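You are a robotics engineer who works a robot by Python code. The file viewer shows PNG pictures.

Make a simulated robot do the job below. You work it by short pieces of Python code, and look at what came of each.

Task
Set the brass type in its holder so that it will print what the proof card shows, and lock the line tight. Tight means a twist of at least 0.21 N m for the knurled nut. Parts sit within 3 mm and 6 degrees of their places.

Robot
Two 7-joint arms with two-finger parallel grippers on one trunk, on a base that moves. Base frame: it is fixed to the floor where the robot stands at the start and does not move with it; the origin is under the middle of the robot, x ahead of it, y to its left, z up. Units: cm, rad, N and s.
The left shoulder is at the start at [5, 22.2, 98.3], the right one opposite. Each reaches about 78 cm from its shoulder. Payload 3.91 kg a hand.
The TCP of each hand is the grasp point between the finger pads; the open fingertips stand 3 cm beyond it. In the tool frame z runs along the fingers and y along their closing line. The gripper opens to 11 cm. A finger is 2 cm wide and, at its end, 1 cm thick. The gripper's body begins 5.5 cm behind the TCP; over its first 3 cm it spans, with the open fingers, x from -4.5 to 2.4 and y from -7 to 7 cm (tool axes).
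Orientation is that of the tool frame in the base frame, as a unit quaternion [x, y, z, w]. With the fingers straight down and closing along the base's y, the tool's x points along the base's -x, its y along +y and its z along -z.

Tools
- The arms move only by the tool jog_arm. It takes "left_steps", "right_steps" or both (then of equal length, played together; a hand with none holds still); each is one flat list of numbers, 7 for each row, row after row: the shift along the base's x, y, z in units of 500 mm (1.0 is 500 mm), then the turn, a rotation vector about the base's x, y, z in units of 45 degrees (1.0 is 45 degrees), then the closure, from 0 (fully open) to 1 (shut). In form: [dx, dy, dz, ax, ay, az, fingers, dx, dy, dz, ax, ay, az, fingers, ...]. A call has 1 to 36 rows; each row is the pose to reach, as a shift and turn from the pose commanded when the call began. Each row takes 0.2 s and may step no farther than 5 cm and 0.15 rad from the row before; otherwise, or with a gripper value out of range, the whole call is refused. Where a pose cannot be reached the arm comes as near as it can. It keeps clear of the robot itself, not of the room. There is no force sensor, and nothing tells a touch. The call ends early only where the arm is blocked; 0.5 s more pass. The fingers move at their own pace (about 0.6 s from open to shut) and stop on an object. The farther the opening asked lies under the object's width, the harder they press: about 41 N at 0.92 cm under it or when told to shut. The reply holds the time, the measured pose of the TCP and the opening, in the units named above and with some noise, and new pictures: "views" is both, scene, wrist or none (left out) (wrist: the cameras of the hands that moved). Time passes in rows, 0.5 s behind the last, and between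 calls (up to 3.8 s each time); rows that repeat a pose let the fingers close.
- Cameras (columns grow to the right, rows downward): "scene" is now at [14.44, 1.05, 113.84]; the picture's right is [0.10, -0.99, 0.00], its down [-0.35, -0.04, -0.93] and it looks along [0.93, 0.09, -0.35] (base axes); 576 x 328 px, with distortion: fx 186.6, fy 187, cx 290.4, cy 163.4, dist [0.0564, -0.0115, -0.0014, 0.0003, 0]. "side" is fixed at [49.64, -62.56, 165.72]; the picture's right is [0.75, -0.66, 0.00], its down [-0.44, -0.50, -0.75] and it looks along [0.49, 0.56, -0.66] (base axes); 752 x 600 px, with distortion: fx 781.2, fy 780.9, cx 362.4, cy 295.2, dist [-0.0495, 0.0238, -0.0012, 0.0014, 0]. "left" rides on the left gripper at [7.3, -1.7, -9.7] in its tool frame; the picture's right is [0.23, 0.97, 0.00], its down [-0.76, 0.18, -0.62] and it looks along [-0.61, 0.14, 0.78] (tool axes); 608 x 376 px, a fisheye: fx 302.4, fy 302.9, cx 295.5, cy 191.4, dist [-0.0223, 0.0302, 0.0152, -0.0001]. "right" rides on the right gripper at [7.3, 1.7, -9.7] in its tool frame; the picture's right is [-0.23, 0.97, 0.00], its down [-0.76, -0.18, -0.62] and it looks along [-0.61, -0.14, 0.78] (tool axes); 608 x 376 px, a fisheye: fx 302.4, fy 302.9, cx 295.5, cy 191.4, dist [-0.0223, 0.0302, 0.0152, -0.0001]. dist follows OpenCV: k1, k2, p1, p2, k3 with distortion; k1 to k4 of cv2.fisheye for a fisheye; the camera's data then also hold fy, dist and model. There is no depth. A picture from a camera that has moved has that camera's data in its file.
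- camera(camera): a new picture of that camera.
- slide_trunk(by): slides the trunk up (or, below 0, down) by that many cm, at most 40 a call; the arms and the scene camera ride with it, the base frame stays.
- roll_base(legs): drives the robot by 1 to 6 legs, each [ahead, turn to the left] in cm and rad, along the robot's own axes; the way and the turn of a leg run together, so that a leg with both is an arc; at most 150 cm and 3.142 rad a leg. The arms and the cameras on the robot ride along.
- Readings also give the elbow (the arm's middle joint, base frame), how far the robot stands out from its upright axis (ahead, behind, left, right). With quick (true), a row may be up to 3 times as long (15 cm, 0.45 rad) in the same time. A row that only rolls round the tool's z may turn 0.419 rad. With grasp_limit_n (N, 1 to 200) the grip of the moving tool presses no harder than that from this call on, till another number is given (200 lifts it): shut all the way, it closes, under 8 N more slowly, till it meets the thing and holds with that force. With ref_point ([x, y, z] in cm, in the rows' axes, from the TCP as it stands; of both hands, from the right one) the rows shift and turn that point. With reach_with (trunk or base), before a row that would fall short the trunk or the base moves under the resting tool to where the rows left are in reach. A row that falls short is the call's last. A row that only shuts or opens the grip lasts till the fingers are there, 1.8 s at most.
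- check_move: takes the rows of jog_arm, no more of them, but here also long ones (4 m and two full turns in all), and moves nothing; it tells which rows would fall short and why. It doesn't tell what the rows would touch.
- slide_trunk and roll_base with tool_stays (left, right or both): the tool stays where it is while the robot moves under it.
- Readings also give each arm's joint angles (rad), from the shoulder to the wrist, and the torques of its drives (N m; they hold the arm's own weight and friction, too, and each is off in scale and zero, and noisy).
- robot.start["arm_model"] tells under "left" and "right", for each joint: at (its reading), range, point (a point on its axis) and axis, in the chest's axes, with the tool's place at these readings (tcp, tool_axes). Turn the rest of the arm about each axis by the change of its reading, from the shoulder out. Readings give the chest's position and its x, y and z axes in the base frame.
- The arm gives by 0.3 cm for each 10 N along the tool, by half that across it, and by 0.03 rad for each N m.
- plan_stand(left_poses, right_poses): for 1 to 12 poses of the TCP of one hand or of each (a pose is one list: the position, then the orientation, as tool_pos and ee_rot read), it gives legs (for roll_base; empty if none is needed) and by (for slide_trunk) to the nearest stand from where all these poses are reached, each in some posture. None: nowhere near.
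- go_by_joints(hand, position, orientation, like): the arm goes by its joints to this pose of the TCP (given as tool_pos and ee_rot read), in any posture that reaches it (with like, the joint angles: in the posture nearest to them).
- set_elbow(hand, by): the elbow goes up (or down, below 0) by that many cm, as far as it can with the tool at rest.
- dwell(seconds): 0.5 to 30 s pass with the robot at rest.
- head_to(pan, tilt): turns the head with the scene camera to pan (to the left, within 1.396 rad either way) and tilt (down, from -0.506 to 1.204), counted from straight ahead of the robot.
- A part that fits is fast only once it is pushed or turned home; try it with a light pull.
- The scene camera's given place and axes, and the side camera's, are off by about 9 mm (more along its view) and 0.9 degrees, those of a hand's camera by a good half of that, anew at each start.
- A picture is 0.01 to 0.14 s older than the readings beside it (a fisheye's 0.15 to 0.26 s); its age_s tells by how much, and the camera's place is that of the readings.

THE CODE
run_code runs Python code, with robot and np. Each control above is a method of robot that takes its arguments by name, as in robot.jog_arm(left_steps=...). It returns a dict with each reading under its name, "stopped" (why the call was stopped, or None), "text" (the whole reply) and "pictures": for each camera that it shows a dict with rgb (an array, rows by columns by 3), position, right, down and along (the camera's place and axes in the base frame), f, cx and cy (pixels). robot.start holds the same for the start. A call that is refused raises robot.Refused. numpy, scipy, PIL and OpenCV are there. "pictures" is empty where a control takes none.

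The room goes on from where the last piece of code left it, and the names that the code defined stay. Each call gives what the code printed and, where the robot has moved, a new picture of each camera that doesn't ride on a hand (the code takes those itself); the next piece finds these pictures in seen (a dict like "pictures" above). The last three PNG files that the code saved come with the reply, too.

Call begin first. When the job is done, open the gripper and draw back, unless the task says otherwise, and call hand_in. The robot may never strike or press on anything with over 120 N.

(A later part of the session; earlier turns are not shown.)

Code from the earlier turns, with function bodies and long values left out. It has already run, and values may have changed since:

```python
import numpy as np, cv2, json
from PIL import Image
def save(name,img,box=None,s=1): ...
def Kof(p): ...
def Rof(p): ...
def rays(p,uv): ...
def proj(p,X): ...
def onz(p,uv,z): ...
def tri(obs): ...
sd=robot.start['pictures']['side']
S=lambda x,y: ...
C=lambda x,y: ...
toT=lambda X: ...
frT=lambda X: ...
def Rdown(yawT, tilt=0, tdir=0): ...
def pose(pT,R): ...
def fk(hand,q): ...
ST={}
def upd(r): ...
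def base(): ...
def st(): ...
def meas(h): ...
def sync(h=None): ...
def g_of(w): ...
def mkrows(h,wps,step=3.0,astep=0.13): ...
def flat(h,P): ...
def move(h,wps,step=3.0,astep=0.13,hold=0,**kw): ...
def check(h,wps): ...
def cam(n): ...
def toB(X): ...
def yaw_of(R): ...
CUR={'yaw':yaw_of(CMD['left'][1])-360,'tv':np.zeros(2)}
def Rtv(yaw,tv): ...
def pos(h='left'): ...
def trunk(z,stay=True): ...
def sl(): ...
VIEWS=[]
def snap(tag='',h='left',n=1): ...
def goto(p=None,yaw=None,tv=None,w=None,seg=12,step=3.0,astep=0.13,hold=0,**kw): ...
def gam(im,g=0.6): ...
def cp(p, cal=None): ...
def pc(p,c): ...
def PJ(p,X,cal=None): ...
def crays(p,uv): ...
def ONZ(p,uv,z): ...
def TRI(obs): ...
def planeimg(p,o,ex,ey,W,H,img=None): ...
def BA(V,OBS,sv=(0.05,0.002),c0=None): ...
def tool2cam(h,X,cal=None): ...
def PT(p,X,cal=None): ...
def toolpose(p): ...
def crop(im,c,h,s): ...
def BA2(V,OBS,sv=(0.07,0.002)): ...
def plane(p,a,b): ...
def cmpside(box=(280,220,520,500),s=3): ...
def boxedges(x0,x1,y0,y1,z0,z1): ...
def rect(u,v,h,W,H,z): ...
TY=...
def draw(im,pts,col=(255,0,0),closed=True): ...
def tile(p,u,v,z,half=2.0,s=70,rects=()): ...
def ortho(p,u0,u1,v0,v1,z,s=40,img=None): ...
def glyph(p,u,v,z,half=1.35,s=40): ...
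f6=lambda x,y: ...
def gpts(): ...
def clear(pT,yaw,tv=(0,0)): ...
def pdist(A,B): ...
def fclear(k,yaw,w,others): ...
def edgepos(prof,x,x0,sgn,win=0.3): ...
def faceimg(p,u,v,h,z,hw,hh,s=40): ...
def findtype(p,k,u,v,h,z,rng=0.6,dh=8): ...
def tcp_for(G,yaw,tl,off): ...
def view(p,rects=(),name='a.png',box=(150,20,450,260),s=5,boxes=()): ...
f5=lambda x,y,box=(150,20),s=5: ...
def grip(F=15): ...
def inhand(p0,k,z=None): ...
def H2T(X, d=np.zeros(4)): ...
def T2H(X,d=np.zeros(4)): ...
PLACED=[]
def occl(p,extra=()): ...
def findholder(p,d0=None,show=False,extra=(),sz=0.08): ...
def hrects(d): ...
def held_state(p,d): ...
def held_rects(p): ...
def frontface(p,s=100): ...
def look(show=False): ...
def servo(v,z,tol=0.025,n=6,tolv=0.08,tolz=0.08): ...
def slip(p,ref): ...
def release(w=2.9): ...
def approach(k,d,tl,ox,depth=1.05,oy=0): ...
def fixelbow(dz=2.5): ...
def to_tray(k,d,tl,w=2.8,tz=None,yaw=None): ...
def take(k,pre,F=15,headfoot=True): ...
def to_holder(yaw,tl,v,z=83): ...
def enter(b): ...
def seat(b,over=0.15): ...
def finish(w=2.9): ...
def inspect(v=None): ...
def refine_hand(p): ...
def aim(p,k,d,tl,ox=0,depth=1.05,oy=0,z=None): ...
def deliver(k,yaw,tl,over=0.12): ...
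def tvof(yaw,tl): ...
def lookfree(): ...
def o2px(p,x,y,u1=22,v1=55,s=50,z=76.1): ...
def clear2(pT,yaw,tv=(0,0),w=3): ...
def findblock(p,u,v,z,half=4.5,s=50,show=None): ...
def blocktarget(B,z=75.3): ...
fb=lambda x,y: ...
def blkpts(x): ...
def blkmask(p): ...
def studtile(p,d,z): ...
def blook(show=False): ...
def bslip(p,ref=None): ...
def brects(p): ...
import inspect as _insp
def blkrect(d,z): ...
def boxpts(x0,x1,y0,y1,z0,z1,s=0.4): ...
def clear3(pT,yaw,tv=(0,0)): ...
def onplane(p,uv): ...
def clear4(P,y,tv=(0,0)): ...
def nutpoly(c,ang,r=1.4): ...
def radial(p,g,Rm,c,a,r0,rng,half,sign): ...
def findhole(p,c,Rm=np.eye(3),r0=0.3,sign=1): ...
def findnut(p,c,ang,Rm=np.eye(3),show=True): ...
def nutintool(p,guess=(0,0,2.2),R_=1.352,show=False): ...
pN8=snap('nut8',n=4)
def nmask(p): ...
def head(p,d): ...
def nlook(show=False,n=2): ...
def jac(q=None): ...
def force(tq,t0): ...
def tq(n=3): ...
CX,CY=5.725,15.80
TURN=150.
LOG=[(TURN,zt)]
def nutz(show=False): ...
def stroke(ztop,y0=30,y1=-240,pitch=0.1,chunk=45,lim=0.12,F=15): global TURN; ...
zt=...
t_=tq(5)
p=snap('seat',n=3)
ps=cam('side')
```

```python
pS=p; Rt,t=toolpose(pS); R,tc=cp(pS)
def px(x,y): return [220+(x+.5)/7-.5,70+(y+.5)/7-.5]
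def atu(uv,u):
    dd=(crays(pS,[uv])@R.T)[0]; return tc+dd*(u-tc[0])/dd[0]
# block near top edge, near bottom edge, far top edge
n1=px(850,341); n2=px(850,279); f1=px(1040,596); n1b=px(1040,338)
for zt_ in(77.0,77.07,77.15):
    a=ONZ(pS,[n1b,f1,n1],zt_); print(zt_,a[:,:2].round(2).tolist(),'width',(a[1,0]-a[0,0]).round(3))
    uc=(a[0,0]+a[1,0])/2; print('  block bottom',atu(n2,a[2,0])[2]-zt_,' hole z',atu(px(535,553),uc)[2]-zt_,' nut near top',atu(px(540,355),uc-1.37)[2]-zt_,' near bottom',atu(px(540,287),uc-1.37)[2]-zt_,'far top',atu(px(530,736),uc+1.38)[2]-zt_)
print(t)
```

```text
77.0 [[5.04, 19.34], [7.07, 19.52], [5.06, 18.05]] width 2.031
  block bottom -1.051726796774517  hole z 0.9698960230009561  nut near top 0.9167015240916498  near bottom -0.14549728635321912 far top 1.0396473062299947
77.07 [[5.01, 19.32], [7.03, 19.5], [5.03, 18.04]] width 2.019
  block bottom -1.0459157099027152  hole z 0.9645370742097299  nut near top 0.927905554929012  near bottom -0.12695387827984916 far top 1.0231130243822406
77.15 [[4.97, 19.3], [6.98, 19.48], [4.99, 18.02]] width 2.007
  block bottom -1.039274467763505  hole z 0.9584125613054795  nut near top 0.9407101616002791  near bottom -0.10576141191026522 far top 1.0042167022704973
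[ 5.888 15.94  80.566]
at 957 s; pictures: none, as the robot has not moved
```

```python
def nutang(p):
    Rt,t=toolpose(p); Rm=Rt@np.diag([1,-1,-1.]); g=p['rgb'].astype(float).mean(2)
    c,r=findnut(p,t+Rt@[0,-0.03,2.25],0,Rm,False)
    A_=np.radians(np.r_[-50:51:2.0,130:231:2.0]); o=np.array([radial(p,g,Rm,c,a,r+0.015,0.1,0.01,-1) for a in A_]); W=np.clip(o[:,1]/1.5,0,1); best=[]
    for a0 in np.arange(-15,15,0.25):
        m=r/np.cos((A_-np.radians(a0)+np.pi/12)%(np.pi/6)-np.pi/12); X=np.c_[np.ones_like(A_),np.cos(A_),np.sin(A_),np.cos(2*A_),np.sin(2*A_)]
        e=o[:,0]-m; k=np.linalg.lstsq(X*W[:,None],e*W,rcond=None)[0]; best.append((np.sum(np.minimum(((e-X@k)*W)**2,0.03**2)),a0))
    return float(min(best)[1])
print('lag at seat',nutang(pS),'free',nutang(pN8),[nutang(v) for v in VIEWS if v['tag']=='nz'])
release(3.7); goto((CX,CY,80.38),yaw=-90,astep=0.25); fixelbow(-3)
zt,tip,p=nutz(True); a=nutang(p); print('nut flats at yaw',CUR['yaw']+a)
```

```text
lag at seat 7.75 free 0.25 [7.75, 7.25, 7.75, 7.5, 8.0, 7.5]
  nut top [ 0.014 15.803  1.252] r 1.360 tip [-0.02  15.762  0.339] cmd [ 5.725 15.8   80.38 ] tq [4.7, 1.41, 3.92, 2.48, 0.0, -0.07, -0.04]
nut flats at yaw -96.5
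at 963 s; pictures: scene, side, a.png
```

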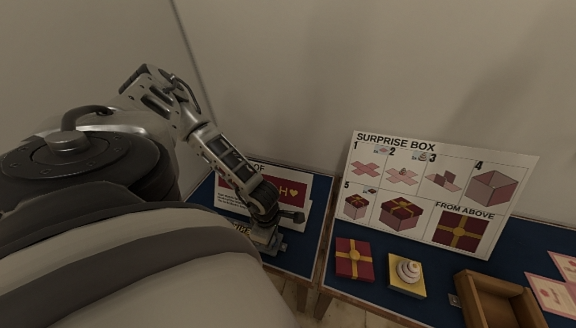

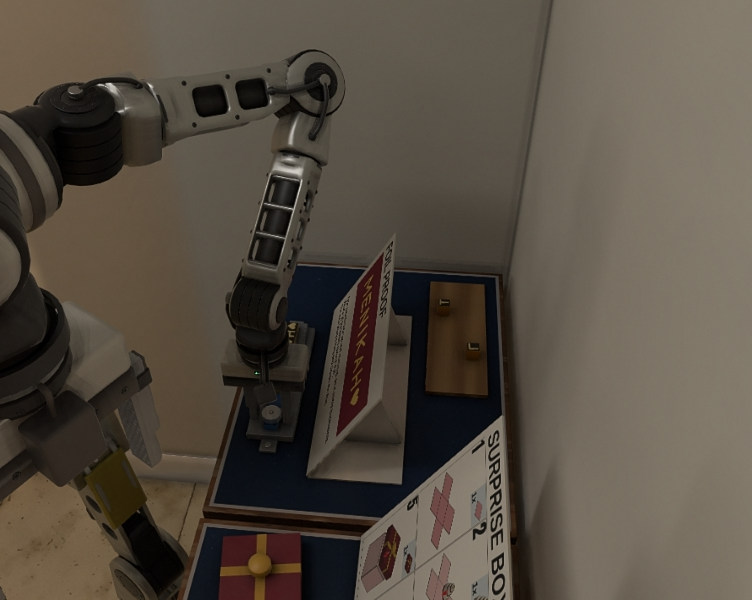

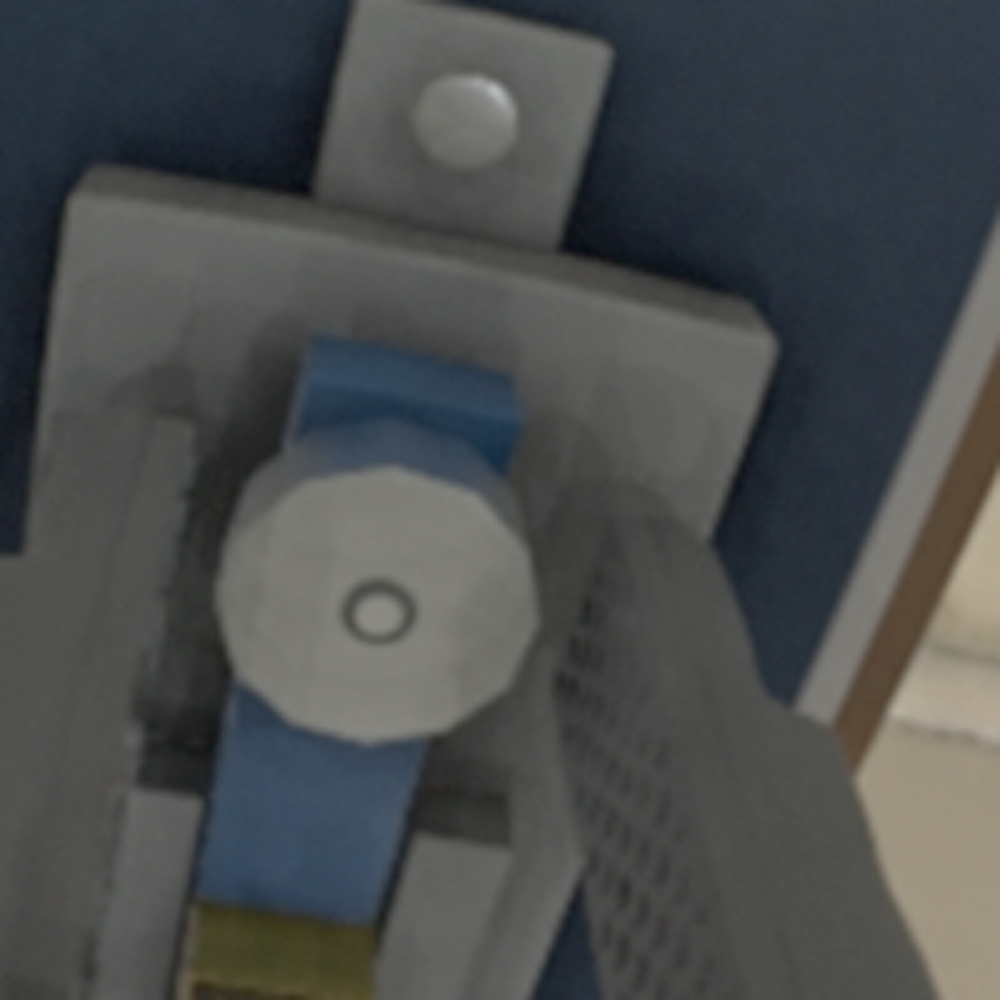

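```python
goto((CX,CY,80.40),yaw=-58,astep=0.2); goto(yaw=-66.5,astep=0.1)
IDLE=[]
for i in range(8): upd(robot.dwell(seconds=0.5)); IDLE.append(ST['left_joint torques'][6])
print('idle',np.mean(IDLE),np.std(IDLE))
goto(w=0,grasp_limit_n=35); upd(robot.dwell(seconds=0.5)); t0=tq(3); print('gripped',t0,ST['left_gripper_width'])
p=snap('t',n=1); print('offset',nutang(p))
TL=[]
def tighten(lim,n=12,dy=8):
    for i in range(n):
        goto(yaw=CUR['yaw']-dy,astep=0.07); a=ST['left_joint torques'][6]; p=snap('t',n=1); b=ST['left_joint torques'][6]; t_=tq(2); off=nutang(p)
        TL.append((CUR['yaw'],a,b,t_[6],off)); print('yaw %.1f'%CUR['yaw'],'tq7',a,b,round(t_[6],3),'offset',off,'w',ST['left_gripper_width'],'F',force(t_,t0)[:3])
        if np.mean([a,b])<-lim: break
    return p
p=tighten(0.36)
save('a.png',gam(p['rgb']),(220,30,420,230),5)
```

```text
idle -0.0625 0.01479019945774904
gripped [ 4.24   2.427  4.01   2.28  -0.037 -0.063 -0.05 ] 2.57
offset -0.25
yaw -74.5 tq7 -0.3 -0.27 -0.155 offset -0.5 w 2.57 F [-0.16   0.496 -0.589]
yaw -82.5 tq7 -0.32 -0.31 -0.165 offset -0.25 w 2.57 F [-0.693  2.123 -0.329]
yaw -90.5 tq7 -0.35 -0.25 -0.22 offset -0.5 w 2.57 F [-0.637  2.262 -0.707]
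yaw -98.5 tq7 -0.37 -0.36 -0.25 offset 0.0 w 2.57 F [-0.021  0.085 -0.718]
at 981 s; pictures: scene, side, a.png
```

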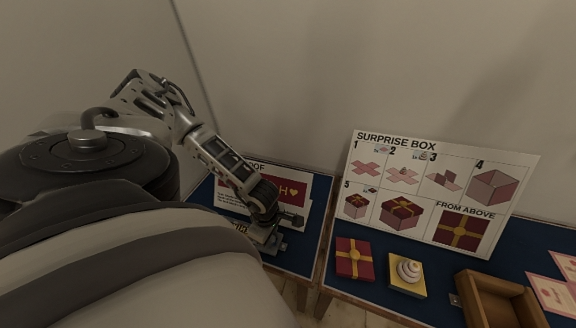

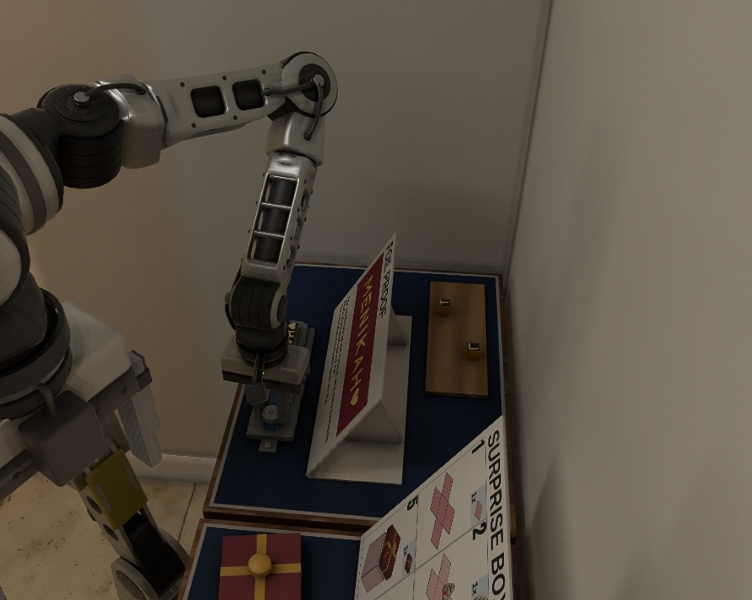

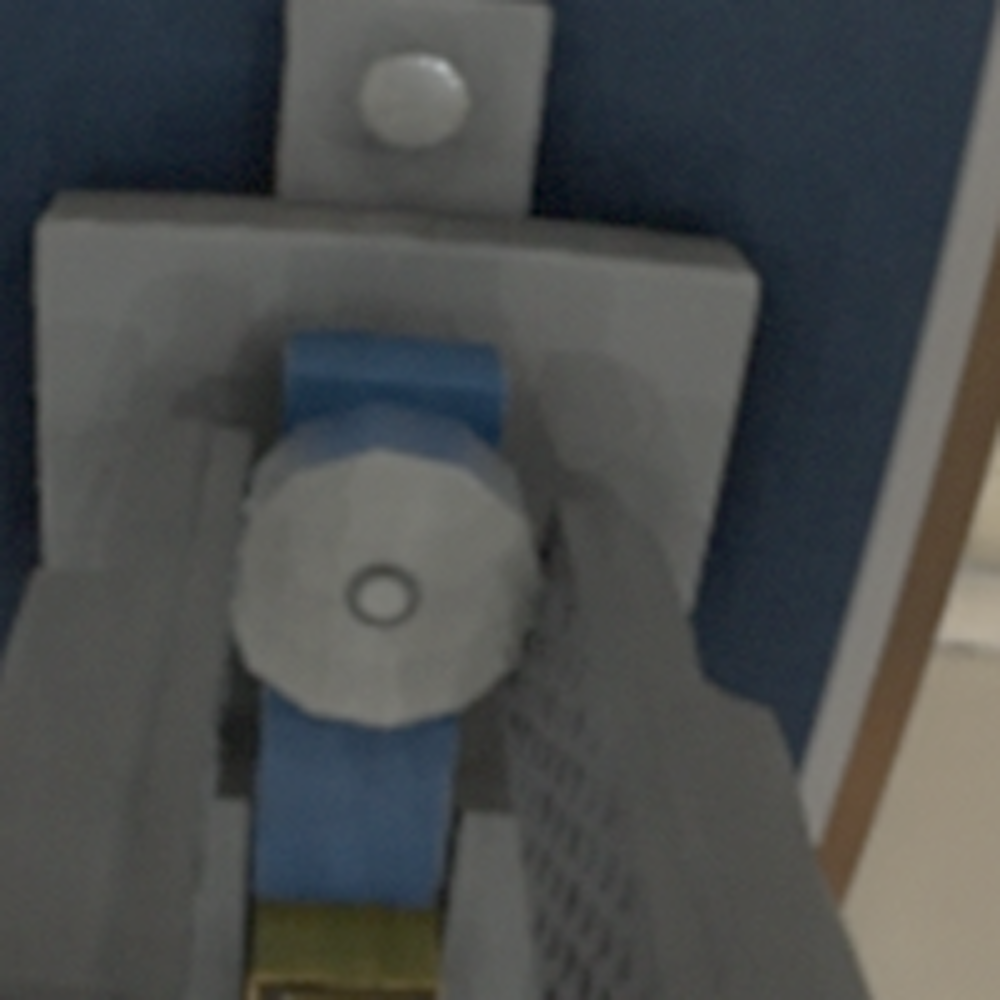

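```python
p=tighten(0.43,n=4)
save('a.png',gam(p['rgb']),(220,30,420,230),5)
```

```text
yaw -106.5 tq7 -0.43 -0.26 -0.2 offset -0.25 w 2.57 F [ 1.182  2.378 -0.093]
yaw -114.5 tq7 -0.38 -0.34 -0.26 offset -0.25 w 2.57 F [ 2.523  1.058 -0.278]
yaw -122.5 tq7 -0.52 -0.36 -0.245 offset -0.25 w 2.57 F [ 0.131 -0.03   0.064]
at 987 s; pictures: scene, side, a.png
```

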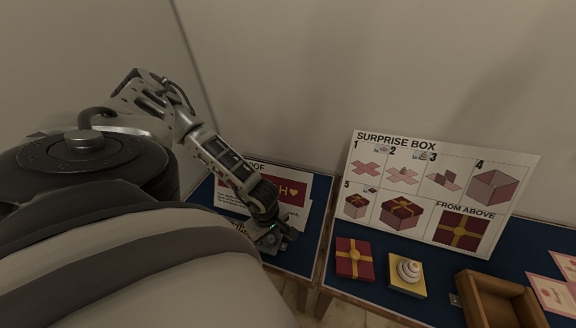

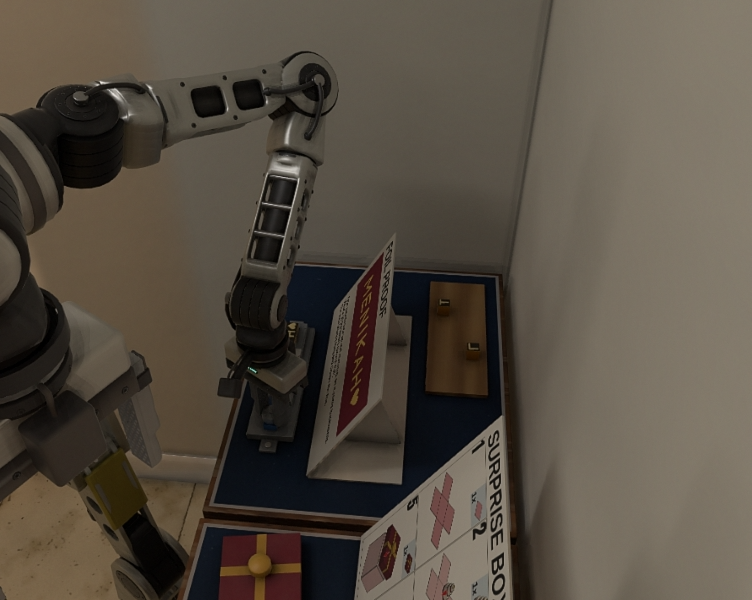

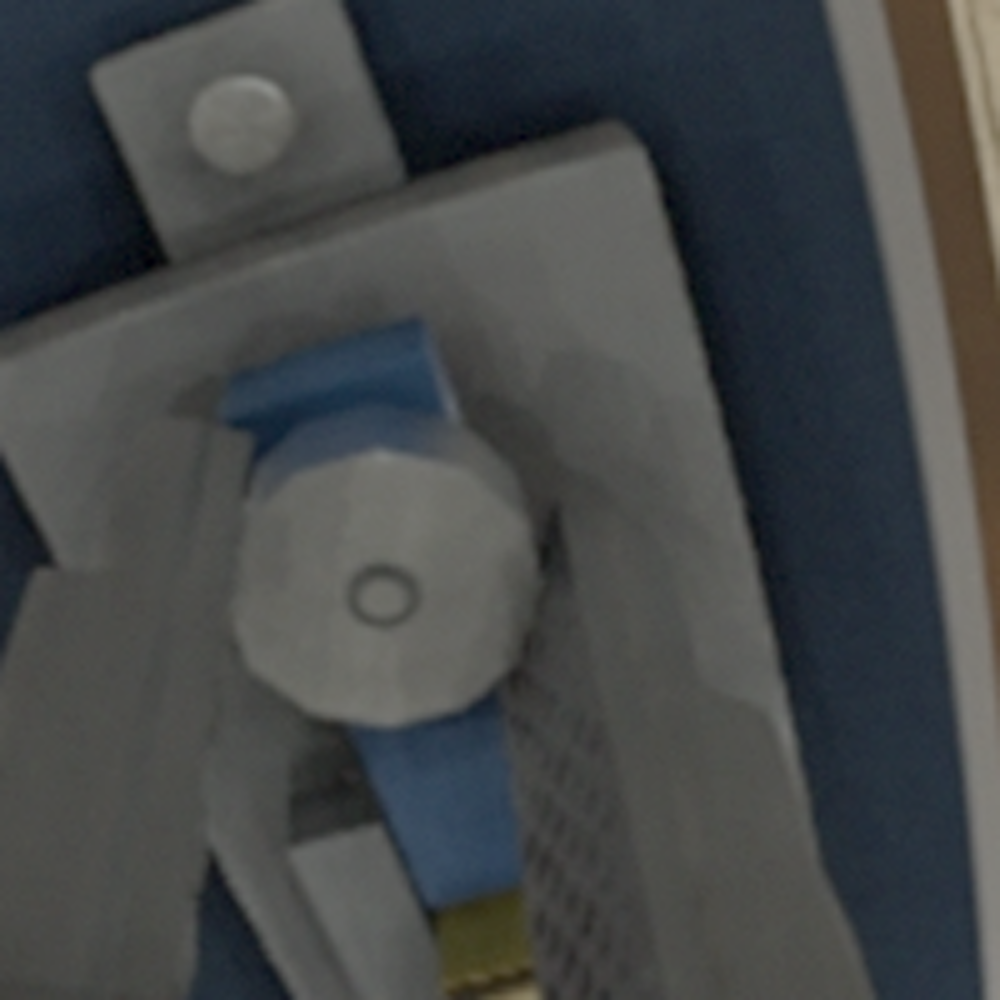

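```python
for i in range(3):
    goto(yaw=CUR['yaw']-6,astep=0.015); a=[ST['left_joint torques'][6]]
    for k in range(5): upd(robot.dwell(seconds=0.5)); a.append(ST['left_joint torques'][6])
    p=snap('t',n=1); print(CUR['yaw'],a,'offset',nutang(p))
    if np.mean(a[2:])<-0.295: break
save('a.png',gam(p['rgb']),(220,30,420,230),5)
```

```text
-128.5 [-0.49, -0.33, -0.31, -0.25, -0.21, -0.2] offset 0.0
-134.5 [-0.54, -0.4, -0.35, -0.29, -0.23, -0.19] offset 1.25
-140.5 [-0.49, -0.39, -0.31, -0.31, -0.26, -0.17] offset 1.75
at 1001 s; pictures: scene, side, a.png
```

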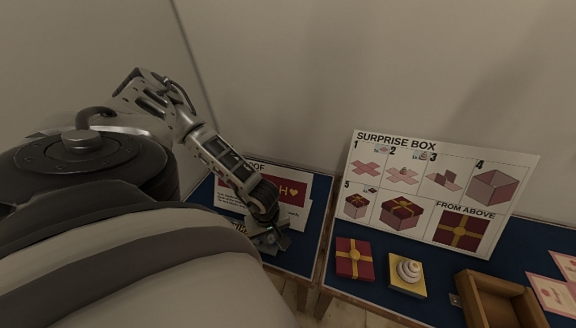

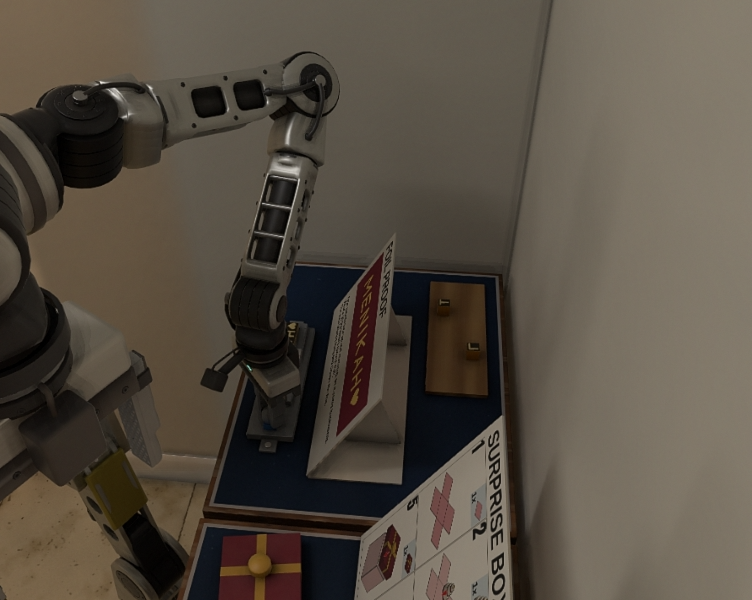

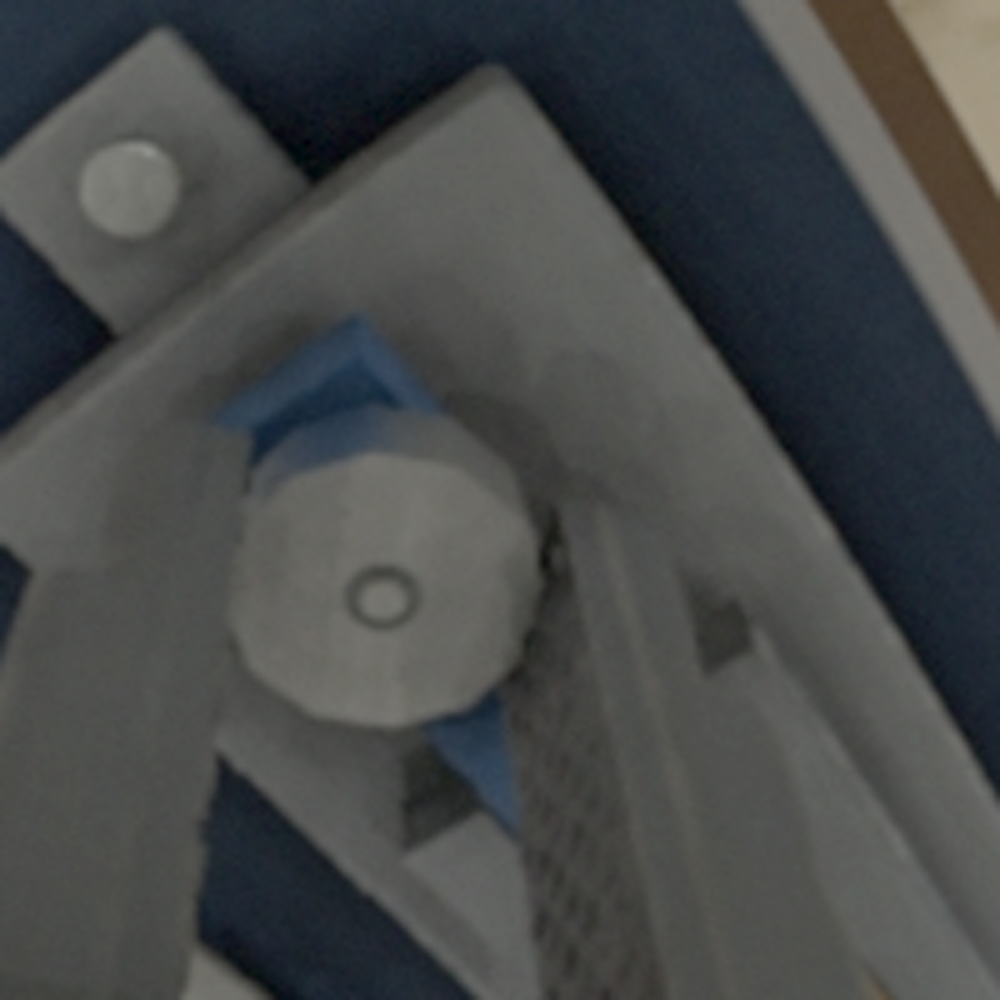

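```python
release(4.0)
p=snap('t',n=2); a1=CUR['yaw']+nutang(p); print('nut flats',a1%30)
goto((None,None,84),step=1.0)
goto((5.7,19,85),yaw=-90,w=8,step=1.5,astep=0.2)
p,d=inspect(24)
pF=snap('fin',n=3); 
goto((5.7,31.5,83.5),step=2); pG=snap('fin2',n=3); dG=findholder(pG,sz=0.05)
for k,vn in PLACED[:4]:
    c=H2T([0,vn+TY[k][3]/2,1.4],dG)[0]; r_=findtype(pG,k,c[0],c[1],0,c[2]); print(k,T2H([r_[0],r_[1],c[2]],dG)[0,:2],'exp',round(vn+TY[k][3]/2,2),'yaw %.1f score %.2f'%r_[2:])
goto((4.0,25,88),yaw=-180,w=11,step=2,astep=0.2)
pH=snap('fin3',n=3)
save('b.png',gam(ortho(pH,0.5,11,10,38,78.45,50)))
save('c.png',gam(pH['rgb'][::-1,::-1].copy()),None,2)
```

```text
nut flats 10.75
Traceback (most recent call last):
  File "code116", line 4, in <module>
    goto((5.7,19,85),yaw=-90,w=8,step=1.5,astep=0.2)
    ~~~~^^^^^^^^^^^^^^^^^^^^^^^^^^^^^^^^^^^^^^^^^^^^
  File "code16", line 8, in goto
    r=move('left',[(p0+(p-p0)*f,Rtv(y,t),w)],step=step,astep=astep,hold=hold if i==n else 0,**kw)
  File "code7", line 30, in move
    r=upd(robot.jog_arm(**{h+'_steps':flat(h,Q)},**kw))
          ~~~~~~~~~~~~~^^^^^^^^^^^^^^^^^^^^^^^^^^^^^^^
Refused: row 1 steps farther than a row can; nothing moved
at 1005 s; pictures: scene, side
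```

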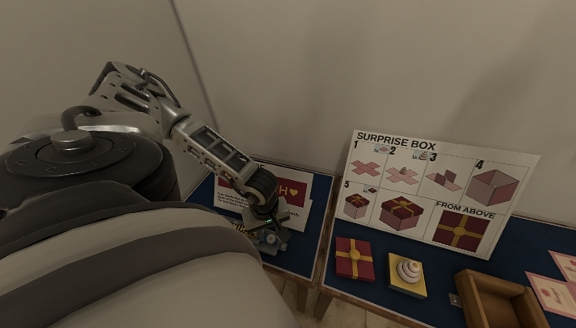

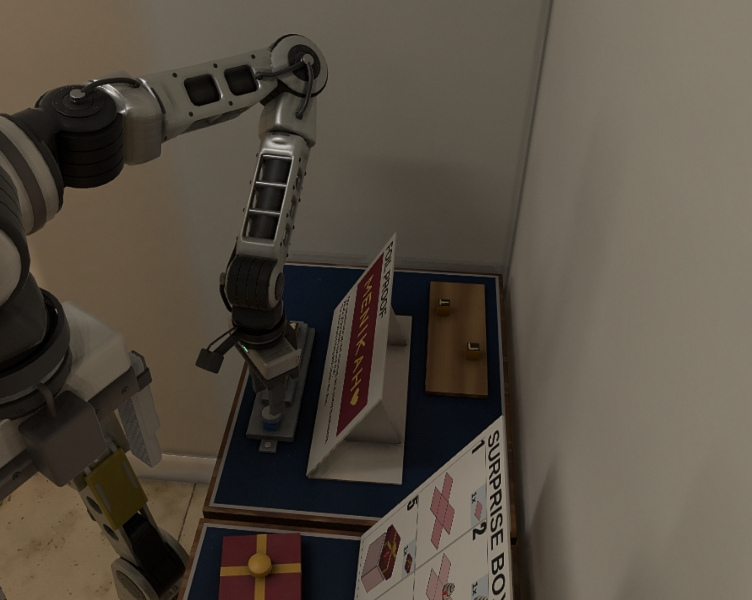

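```python
goto((5.7,19,85),yaw=-90,w=8,step=1.5)
p,d=inspect(24)
goto((5.7,31.5,83.5),step=2); pG=snap('fin2',n=3); dG=findholder(pG,sz=0.05)
for k,vn in PLACED[:4]:
    c=H2T([0,vn+TY[k][3]/2,1.4],dG)[0]; r_=findtype(pG,k,c[0],c[1],0,c[2]); print(k,T2H([r_[0],r_[1],c[2]],dG)[0,:2],'exp',round(vn+TY[k][3]/2,2),'yaw %.1f score %.2f'%r_[2:])
goto((5.0,25,88),yaw=-180,w=11,step=2)
pH=snap('fin3',n=3)
save('b.png',gam(ortho(pH,0.5,11,10,38,78.45,50)))
save('c.png',gam(pH['rgb'][::-1,::-1].copy()),None,2)
```

```text
holder d [-0.053  0.011 -0.049] yaw -0.05 {'end': (-0.0, 2), 'plate-1': (-0.0, 10), 'plate1': (0.01, 6), 'rail-2': (-0.01, 13), 'rail2': (-0.01, 8)}
heart [ 0.008 33.69 ] exp 33.75 yaw 1.4 score 0.90
H [ 0.004 31.934] exp 31.95 yaw -0.5 score 0.95
A [-0.027 30.195] exp 30.12 yaw 1.7 score 0.98
K [ 0.021 28.367] exp 28.32 yaw 0.8 score 0.98
I [ 0.033 26.917] exp 26.82 yaw 1.6 score 0.93
N [-0.056 25.398] exp 25.35 yaw -0.5 score 0.96
E [ 0.046 23.57 ] exp 23.53 yaw 2.9 score 0.96
M [-0.02  21.531] exp 21.41 yaw 1.9 score 0.97
heart [ 0.009 33.735] exp 33.75 yaw 4.0 score 0.95
H [ 0.004 31.938] exp 31.95 yaw -0.7 score 0.97
A [-0.036 30.186] exp 30.12 yaw 1.9 score 0.98
K [ 0.026 28.346] exp 28.32 yaw 0.7 score 0.98
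at 1018 s; pictures: scene, side, a.png, b.png, c.png
```

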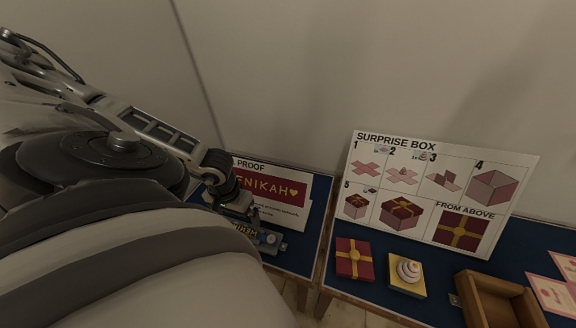

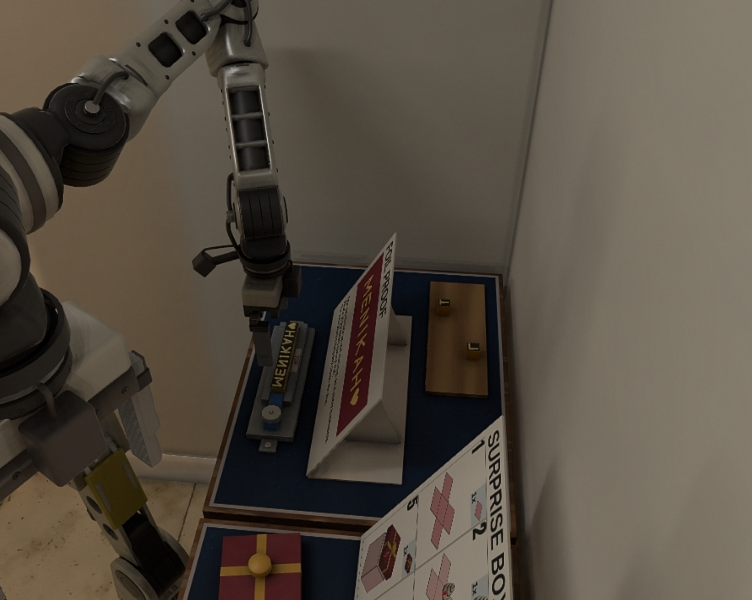

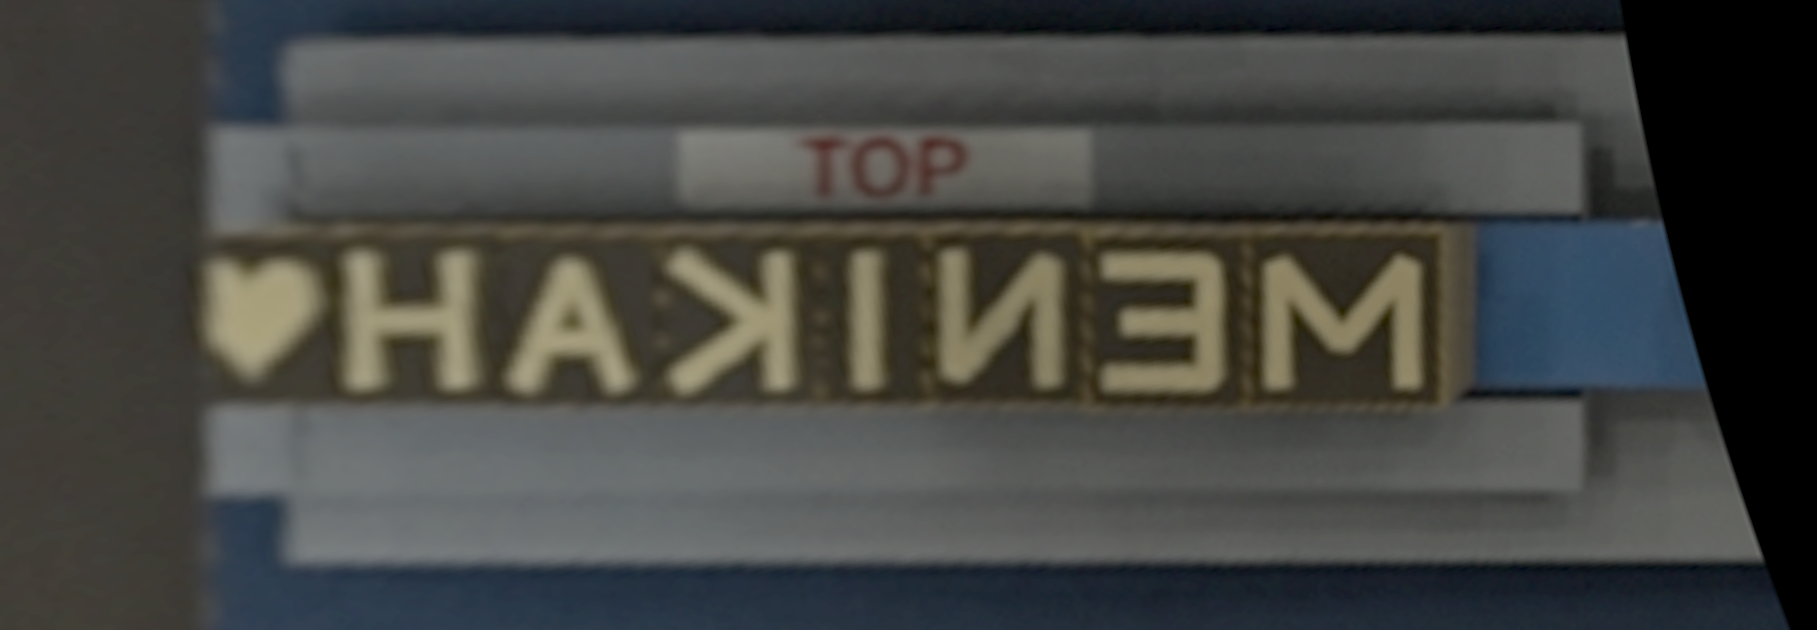

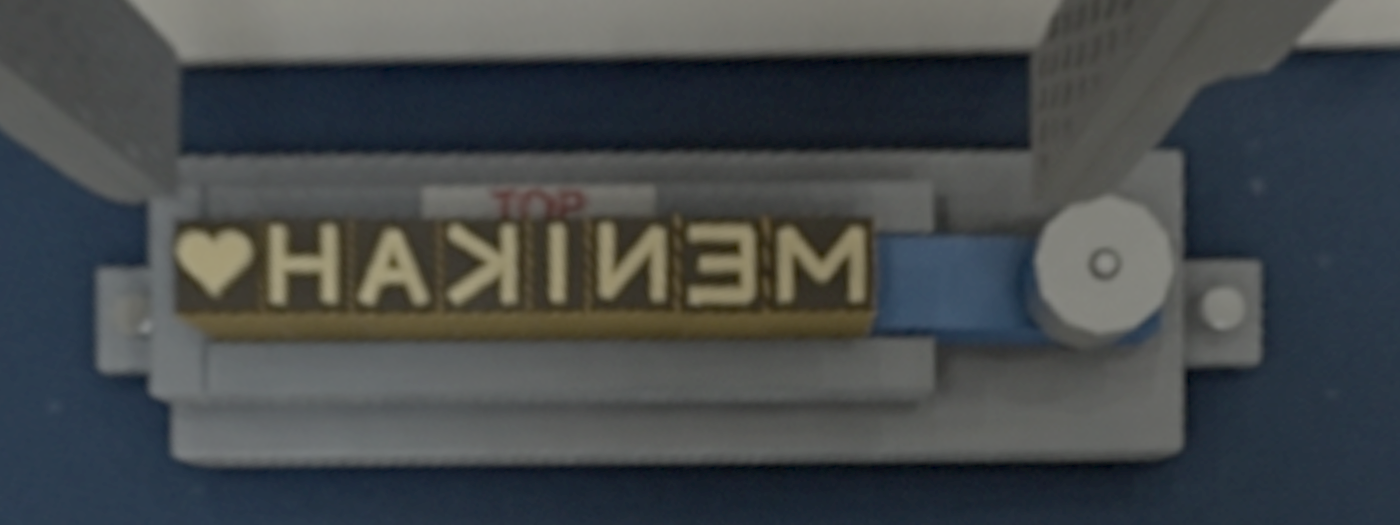

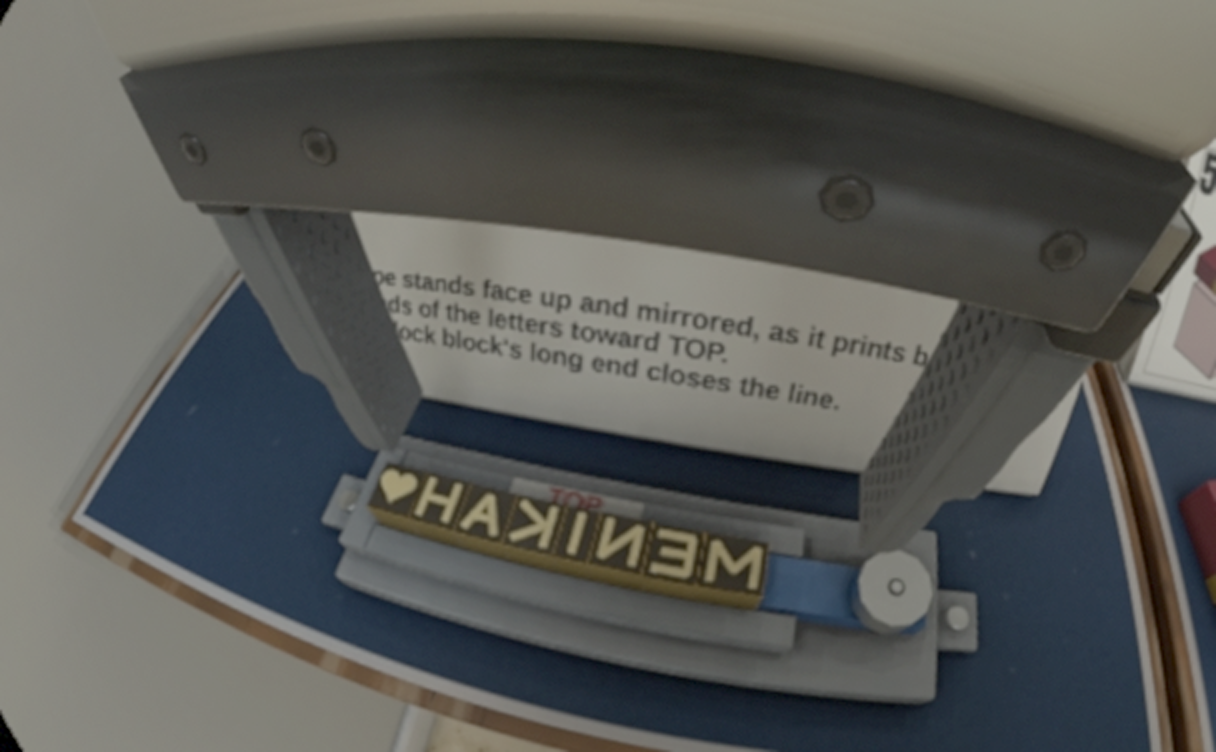

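```python
goto((5.72,15.8,84.5),yaw=-90,w=7,step=2)
p=snap('last',n=3); d=findholder(p,sz=0.1,extra=nmask(p)[1:]); g=p['rgb'].astype(float).mean(2)
c,r=findnut(p,H2T([0,15.8,1.22],d)[0],11,np.eye(3),False)
A_=np.radians(np.arange(0,360,2.0)); o=np.array([radial(p,g,np.eye(3),c,a,r+0.015,0.1,0.01,-1) for a in A_]); W=np.clip(o[:,1]/1.5,0,1); best=[]
for a0 in np.arange(0,30,0.25):
    m=r/np.cos((A_-np.radians(a0)+np.pi/12)%(np.pi/6)-np.pi/12); X=np.c_[np.ones_like(A_),np.cos(A_),np.sin(A_),np.cos(2*A_),np.sin(2*A_)]
    e=o[:,0]-m; k=np.linalg.lstsq(X*W[:,None],e*W,rcond=None)[0]; best.append((np.sum(np.minimum(((e-X@k)*W)**2,0.03**2)),a0))
print('nut flats now',min(best)[1],T2H(c,d)[0],r)
save('b.png',gam(p['rgb']),(220,30,420,230),4)
goto((4,20,94),w=11,step=2.5)
goto((0,30,101),step=2.5)
st()
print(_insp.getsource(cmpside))
cmpside((190,220,560,600),2)
```

```text
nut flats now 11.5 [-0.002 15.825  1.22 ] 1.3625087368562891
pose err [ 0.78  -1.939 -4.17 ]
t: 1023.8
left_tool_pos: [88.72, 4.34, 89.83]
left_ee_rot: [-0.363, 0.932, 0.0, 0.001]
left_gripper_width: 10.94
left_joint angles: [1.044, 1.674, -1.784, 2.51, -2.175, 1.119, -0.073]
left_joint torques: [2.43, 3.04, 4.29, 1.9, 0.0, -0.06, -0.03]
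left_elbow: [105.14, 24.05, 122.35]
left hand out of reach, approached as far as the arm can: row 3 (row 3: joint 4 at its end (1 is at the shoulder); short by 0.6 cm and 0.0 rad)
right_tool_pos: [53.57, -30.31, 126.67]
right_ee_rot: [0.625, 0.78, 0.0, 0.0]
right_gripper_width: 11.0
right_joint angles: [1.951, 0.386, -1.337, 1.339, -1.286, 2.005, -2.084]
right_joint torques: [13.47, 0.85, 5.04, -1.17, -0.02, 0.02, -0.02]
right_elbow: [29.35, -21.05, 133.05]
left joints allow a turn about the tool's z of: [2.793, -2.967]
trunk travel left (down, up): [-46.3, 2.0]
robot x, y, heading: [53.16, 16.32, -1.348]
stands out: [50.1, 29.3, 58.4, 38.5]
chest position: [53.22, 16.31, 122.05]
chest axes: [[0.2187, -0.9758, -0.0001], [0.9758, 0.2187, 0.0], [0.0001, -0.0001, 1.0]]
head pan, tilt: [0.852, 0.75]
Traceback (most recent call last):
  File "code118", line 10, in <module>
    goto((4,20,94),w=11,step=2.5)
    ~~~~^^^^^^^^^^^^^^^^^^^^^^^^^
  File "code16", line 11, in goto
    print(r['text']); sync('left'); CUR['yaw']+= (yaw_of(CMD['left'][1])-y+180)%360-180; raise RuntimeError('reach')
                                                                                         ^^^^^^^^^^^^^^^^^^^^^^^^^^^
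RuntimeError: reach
at 1024 s; pictures: scene, side, b.png
```

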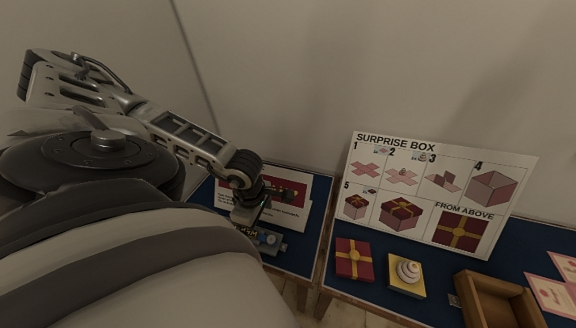

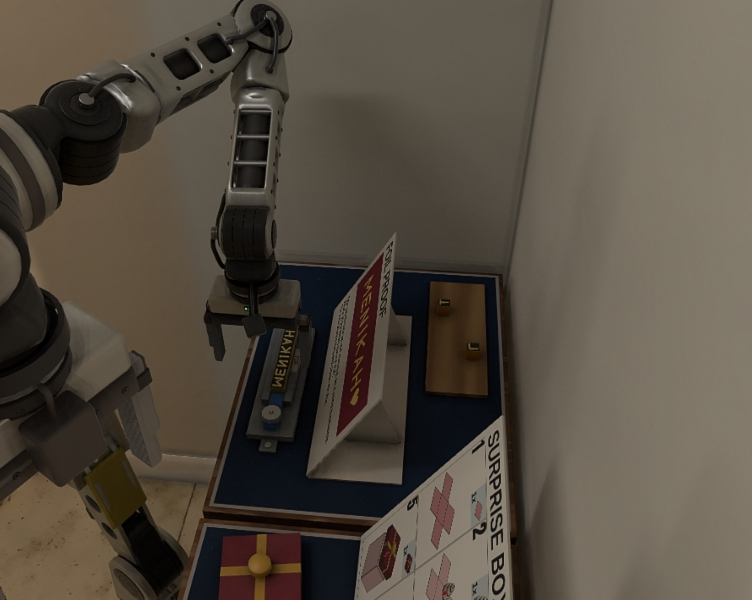

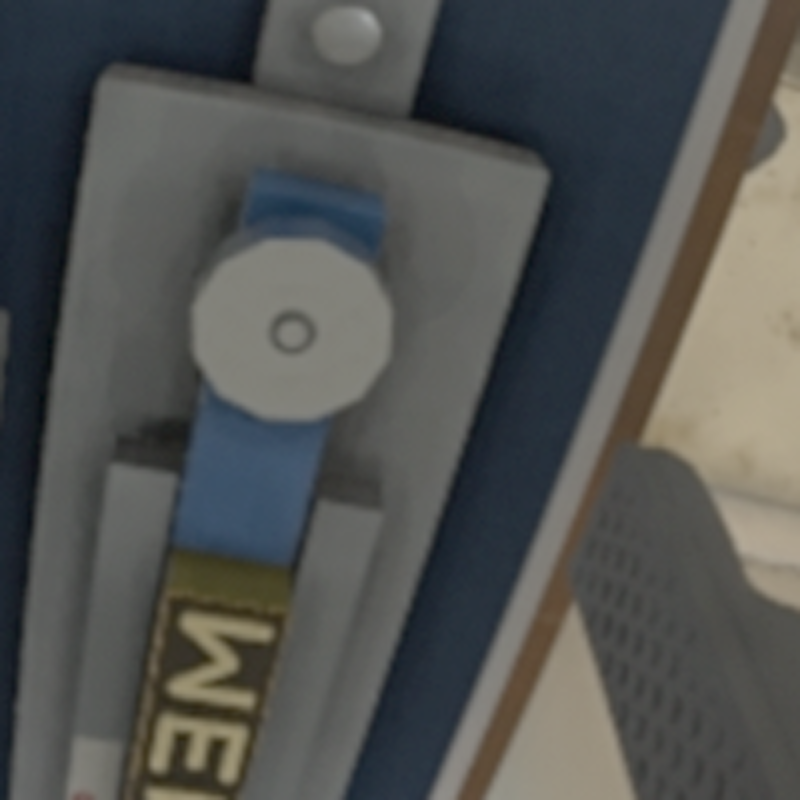

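```python
goto((7.5,26,91),step=2.5)
goto((8,36,98),step=2.5)
st()
cmpside((190,220,560,600),2)
```

```text
base T [-28.21   0.18 -30.16] stands [50.1, 29.3, 54.0, 38.5] chest z 122.0
left tcp [ 8.021 35.995 97.92 ] xyaw -90.3 z [ 0.003  0.001 -1.   ] w 10.94 elb [-15.673  45.304 130.64 ] q [1.1, 2.332, -1.602, 2.264, -1.557, 1.079, -1.124]
right tcp [  6.171 -31.277 126.69 ] xyaw 149.7 z [ 0.  0. -1.] w 11.0 elb [-17.222 -42.774 132.94 ] q [1.955, 0.384, -1.335, 1.332, -1.286, 2.011, -2.086]
at 1027 s; pictures: scene, side
```

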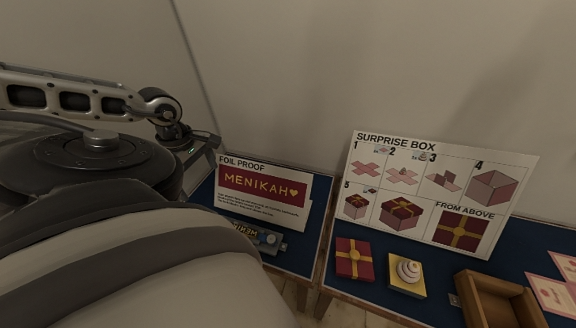

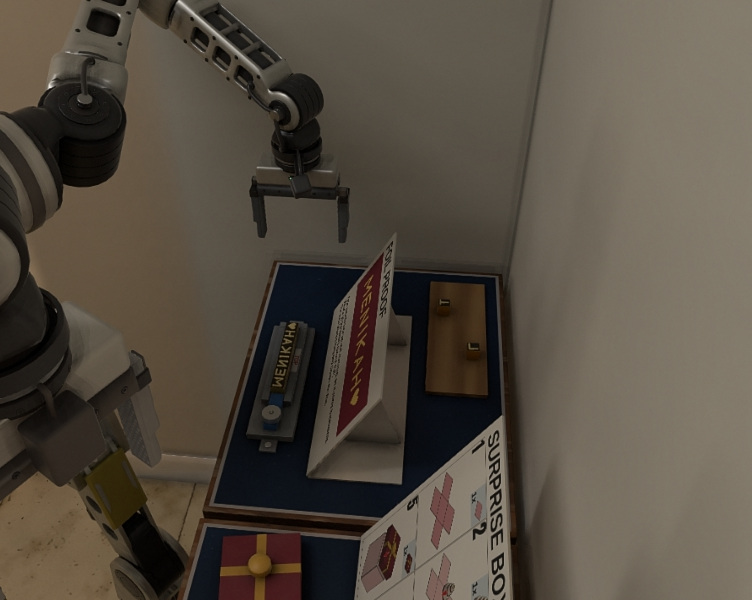

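```python
box=(190,220,560,600)
a=sd['rgb'][box[1]:box[3],box[0]:box[2]]; b=cam('side')['rgb'][box[1]:box[3],box[0]:box[2]]
ga=a.astype(float).mean(2); gb=b.astype(float).mean(2); gb*=np.median(ga)/np.median(gb)
dd=np.clip(128+(gb-ga)*2,0,255).astype(np.uint8)
Image.fromarray(cv2.resize(np.hstack([gam(a),gam(b),np.dstack([dd]*3)]),None,fx=1.6,fy=1.6,interpolation=cv2.INTER_CUBIC)).save('cmp.png')
```

```text
at 1027 s; pictures: cmp.png
```

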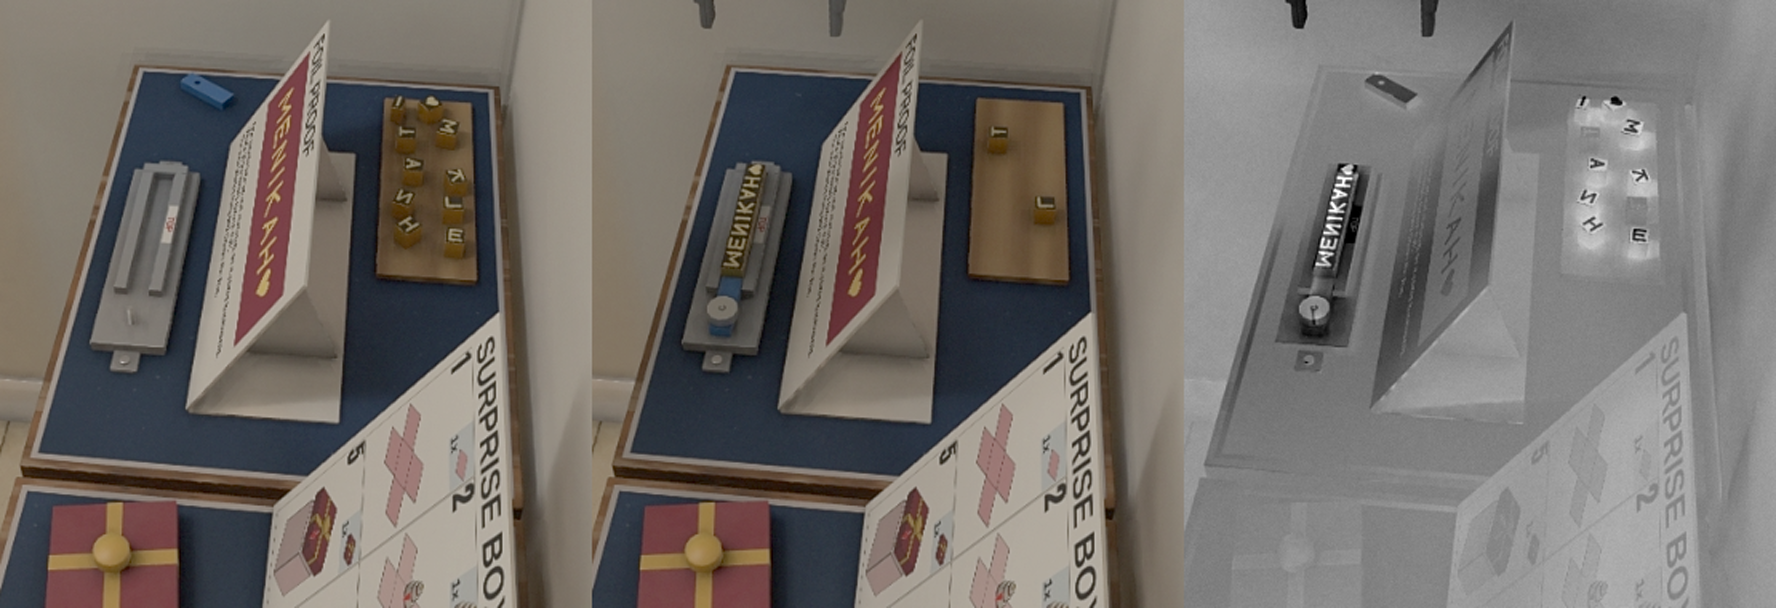

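Request:
hand_in()

```text
Handed in.
```

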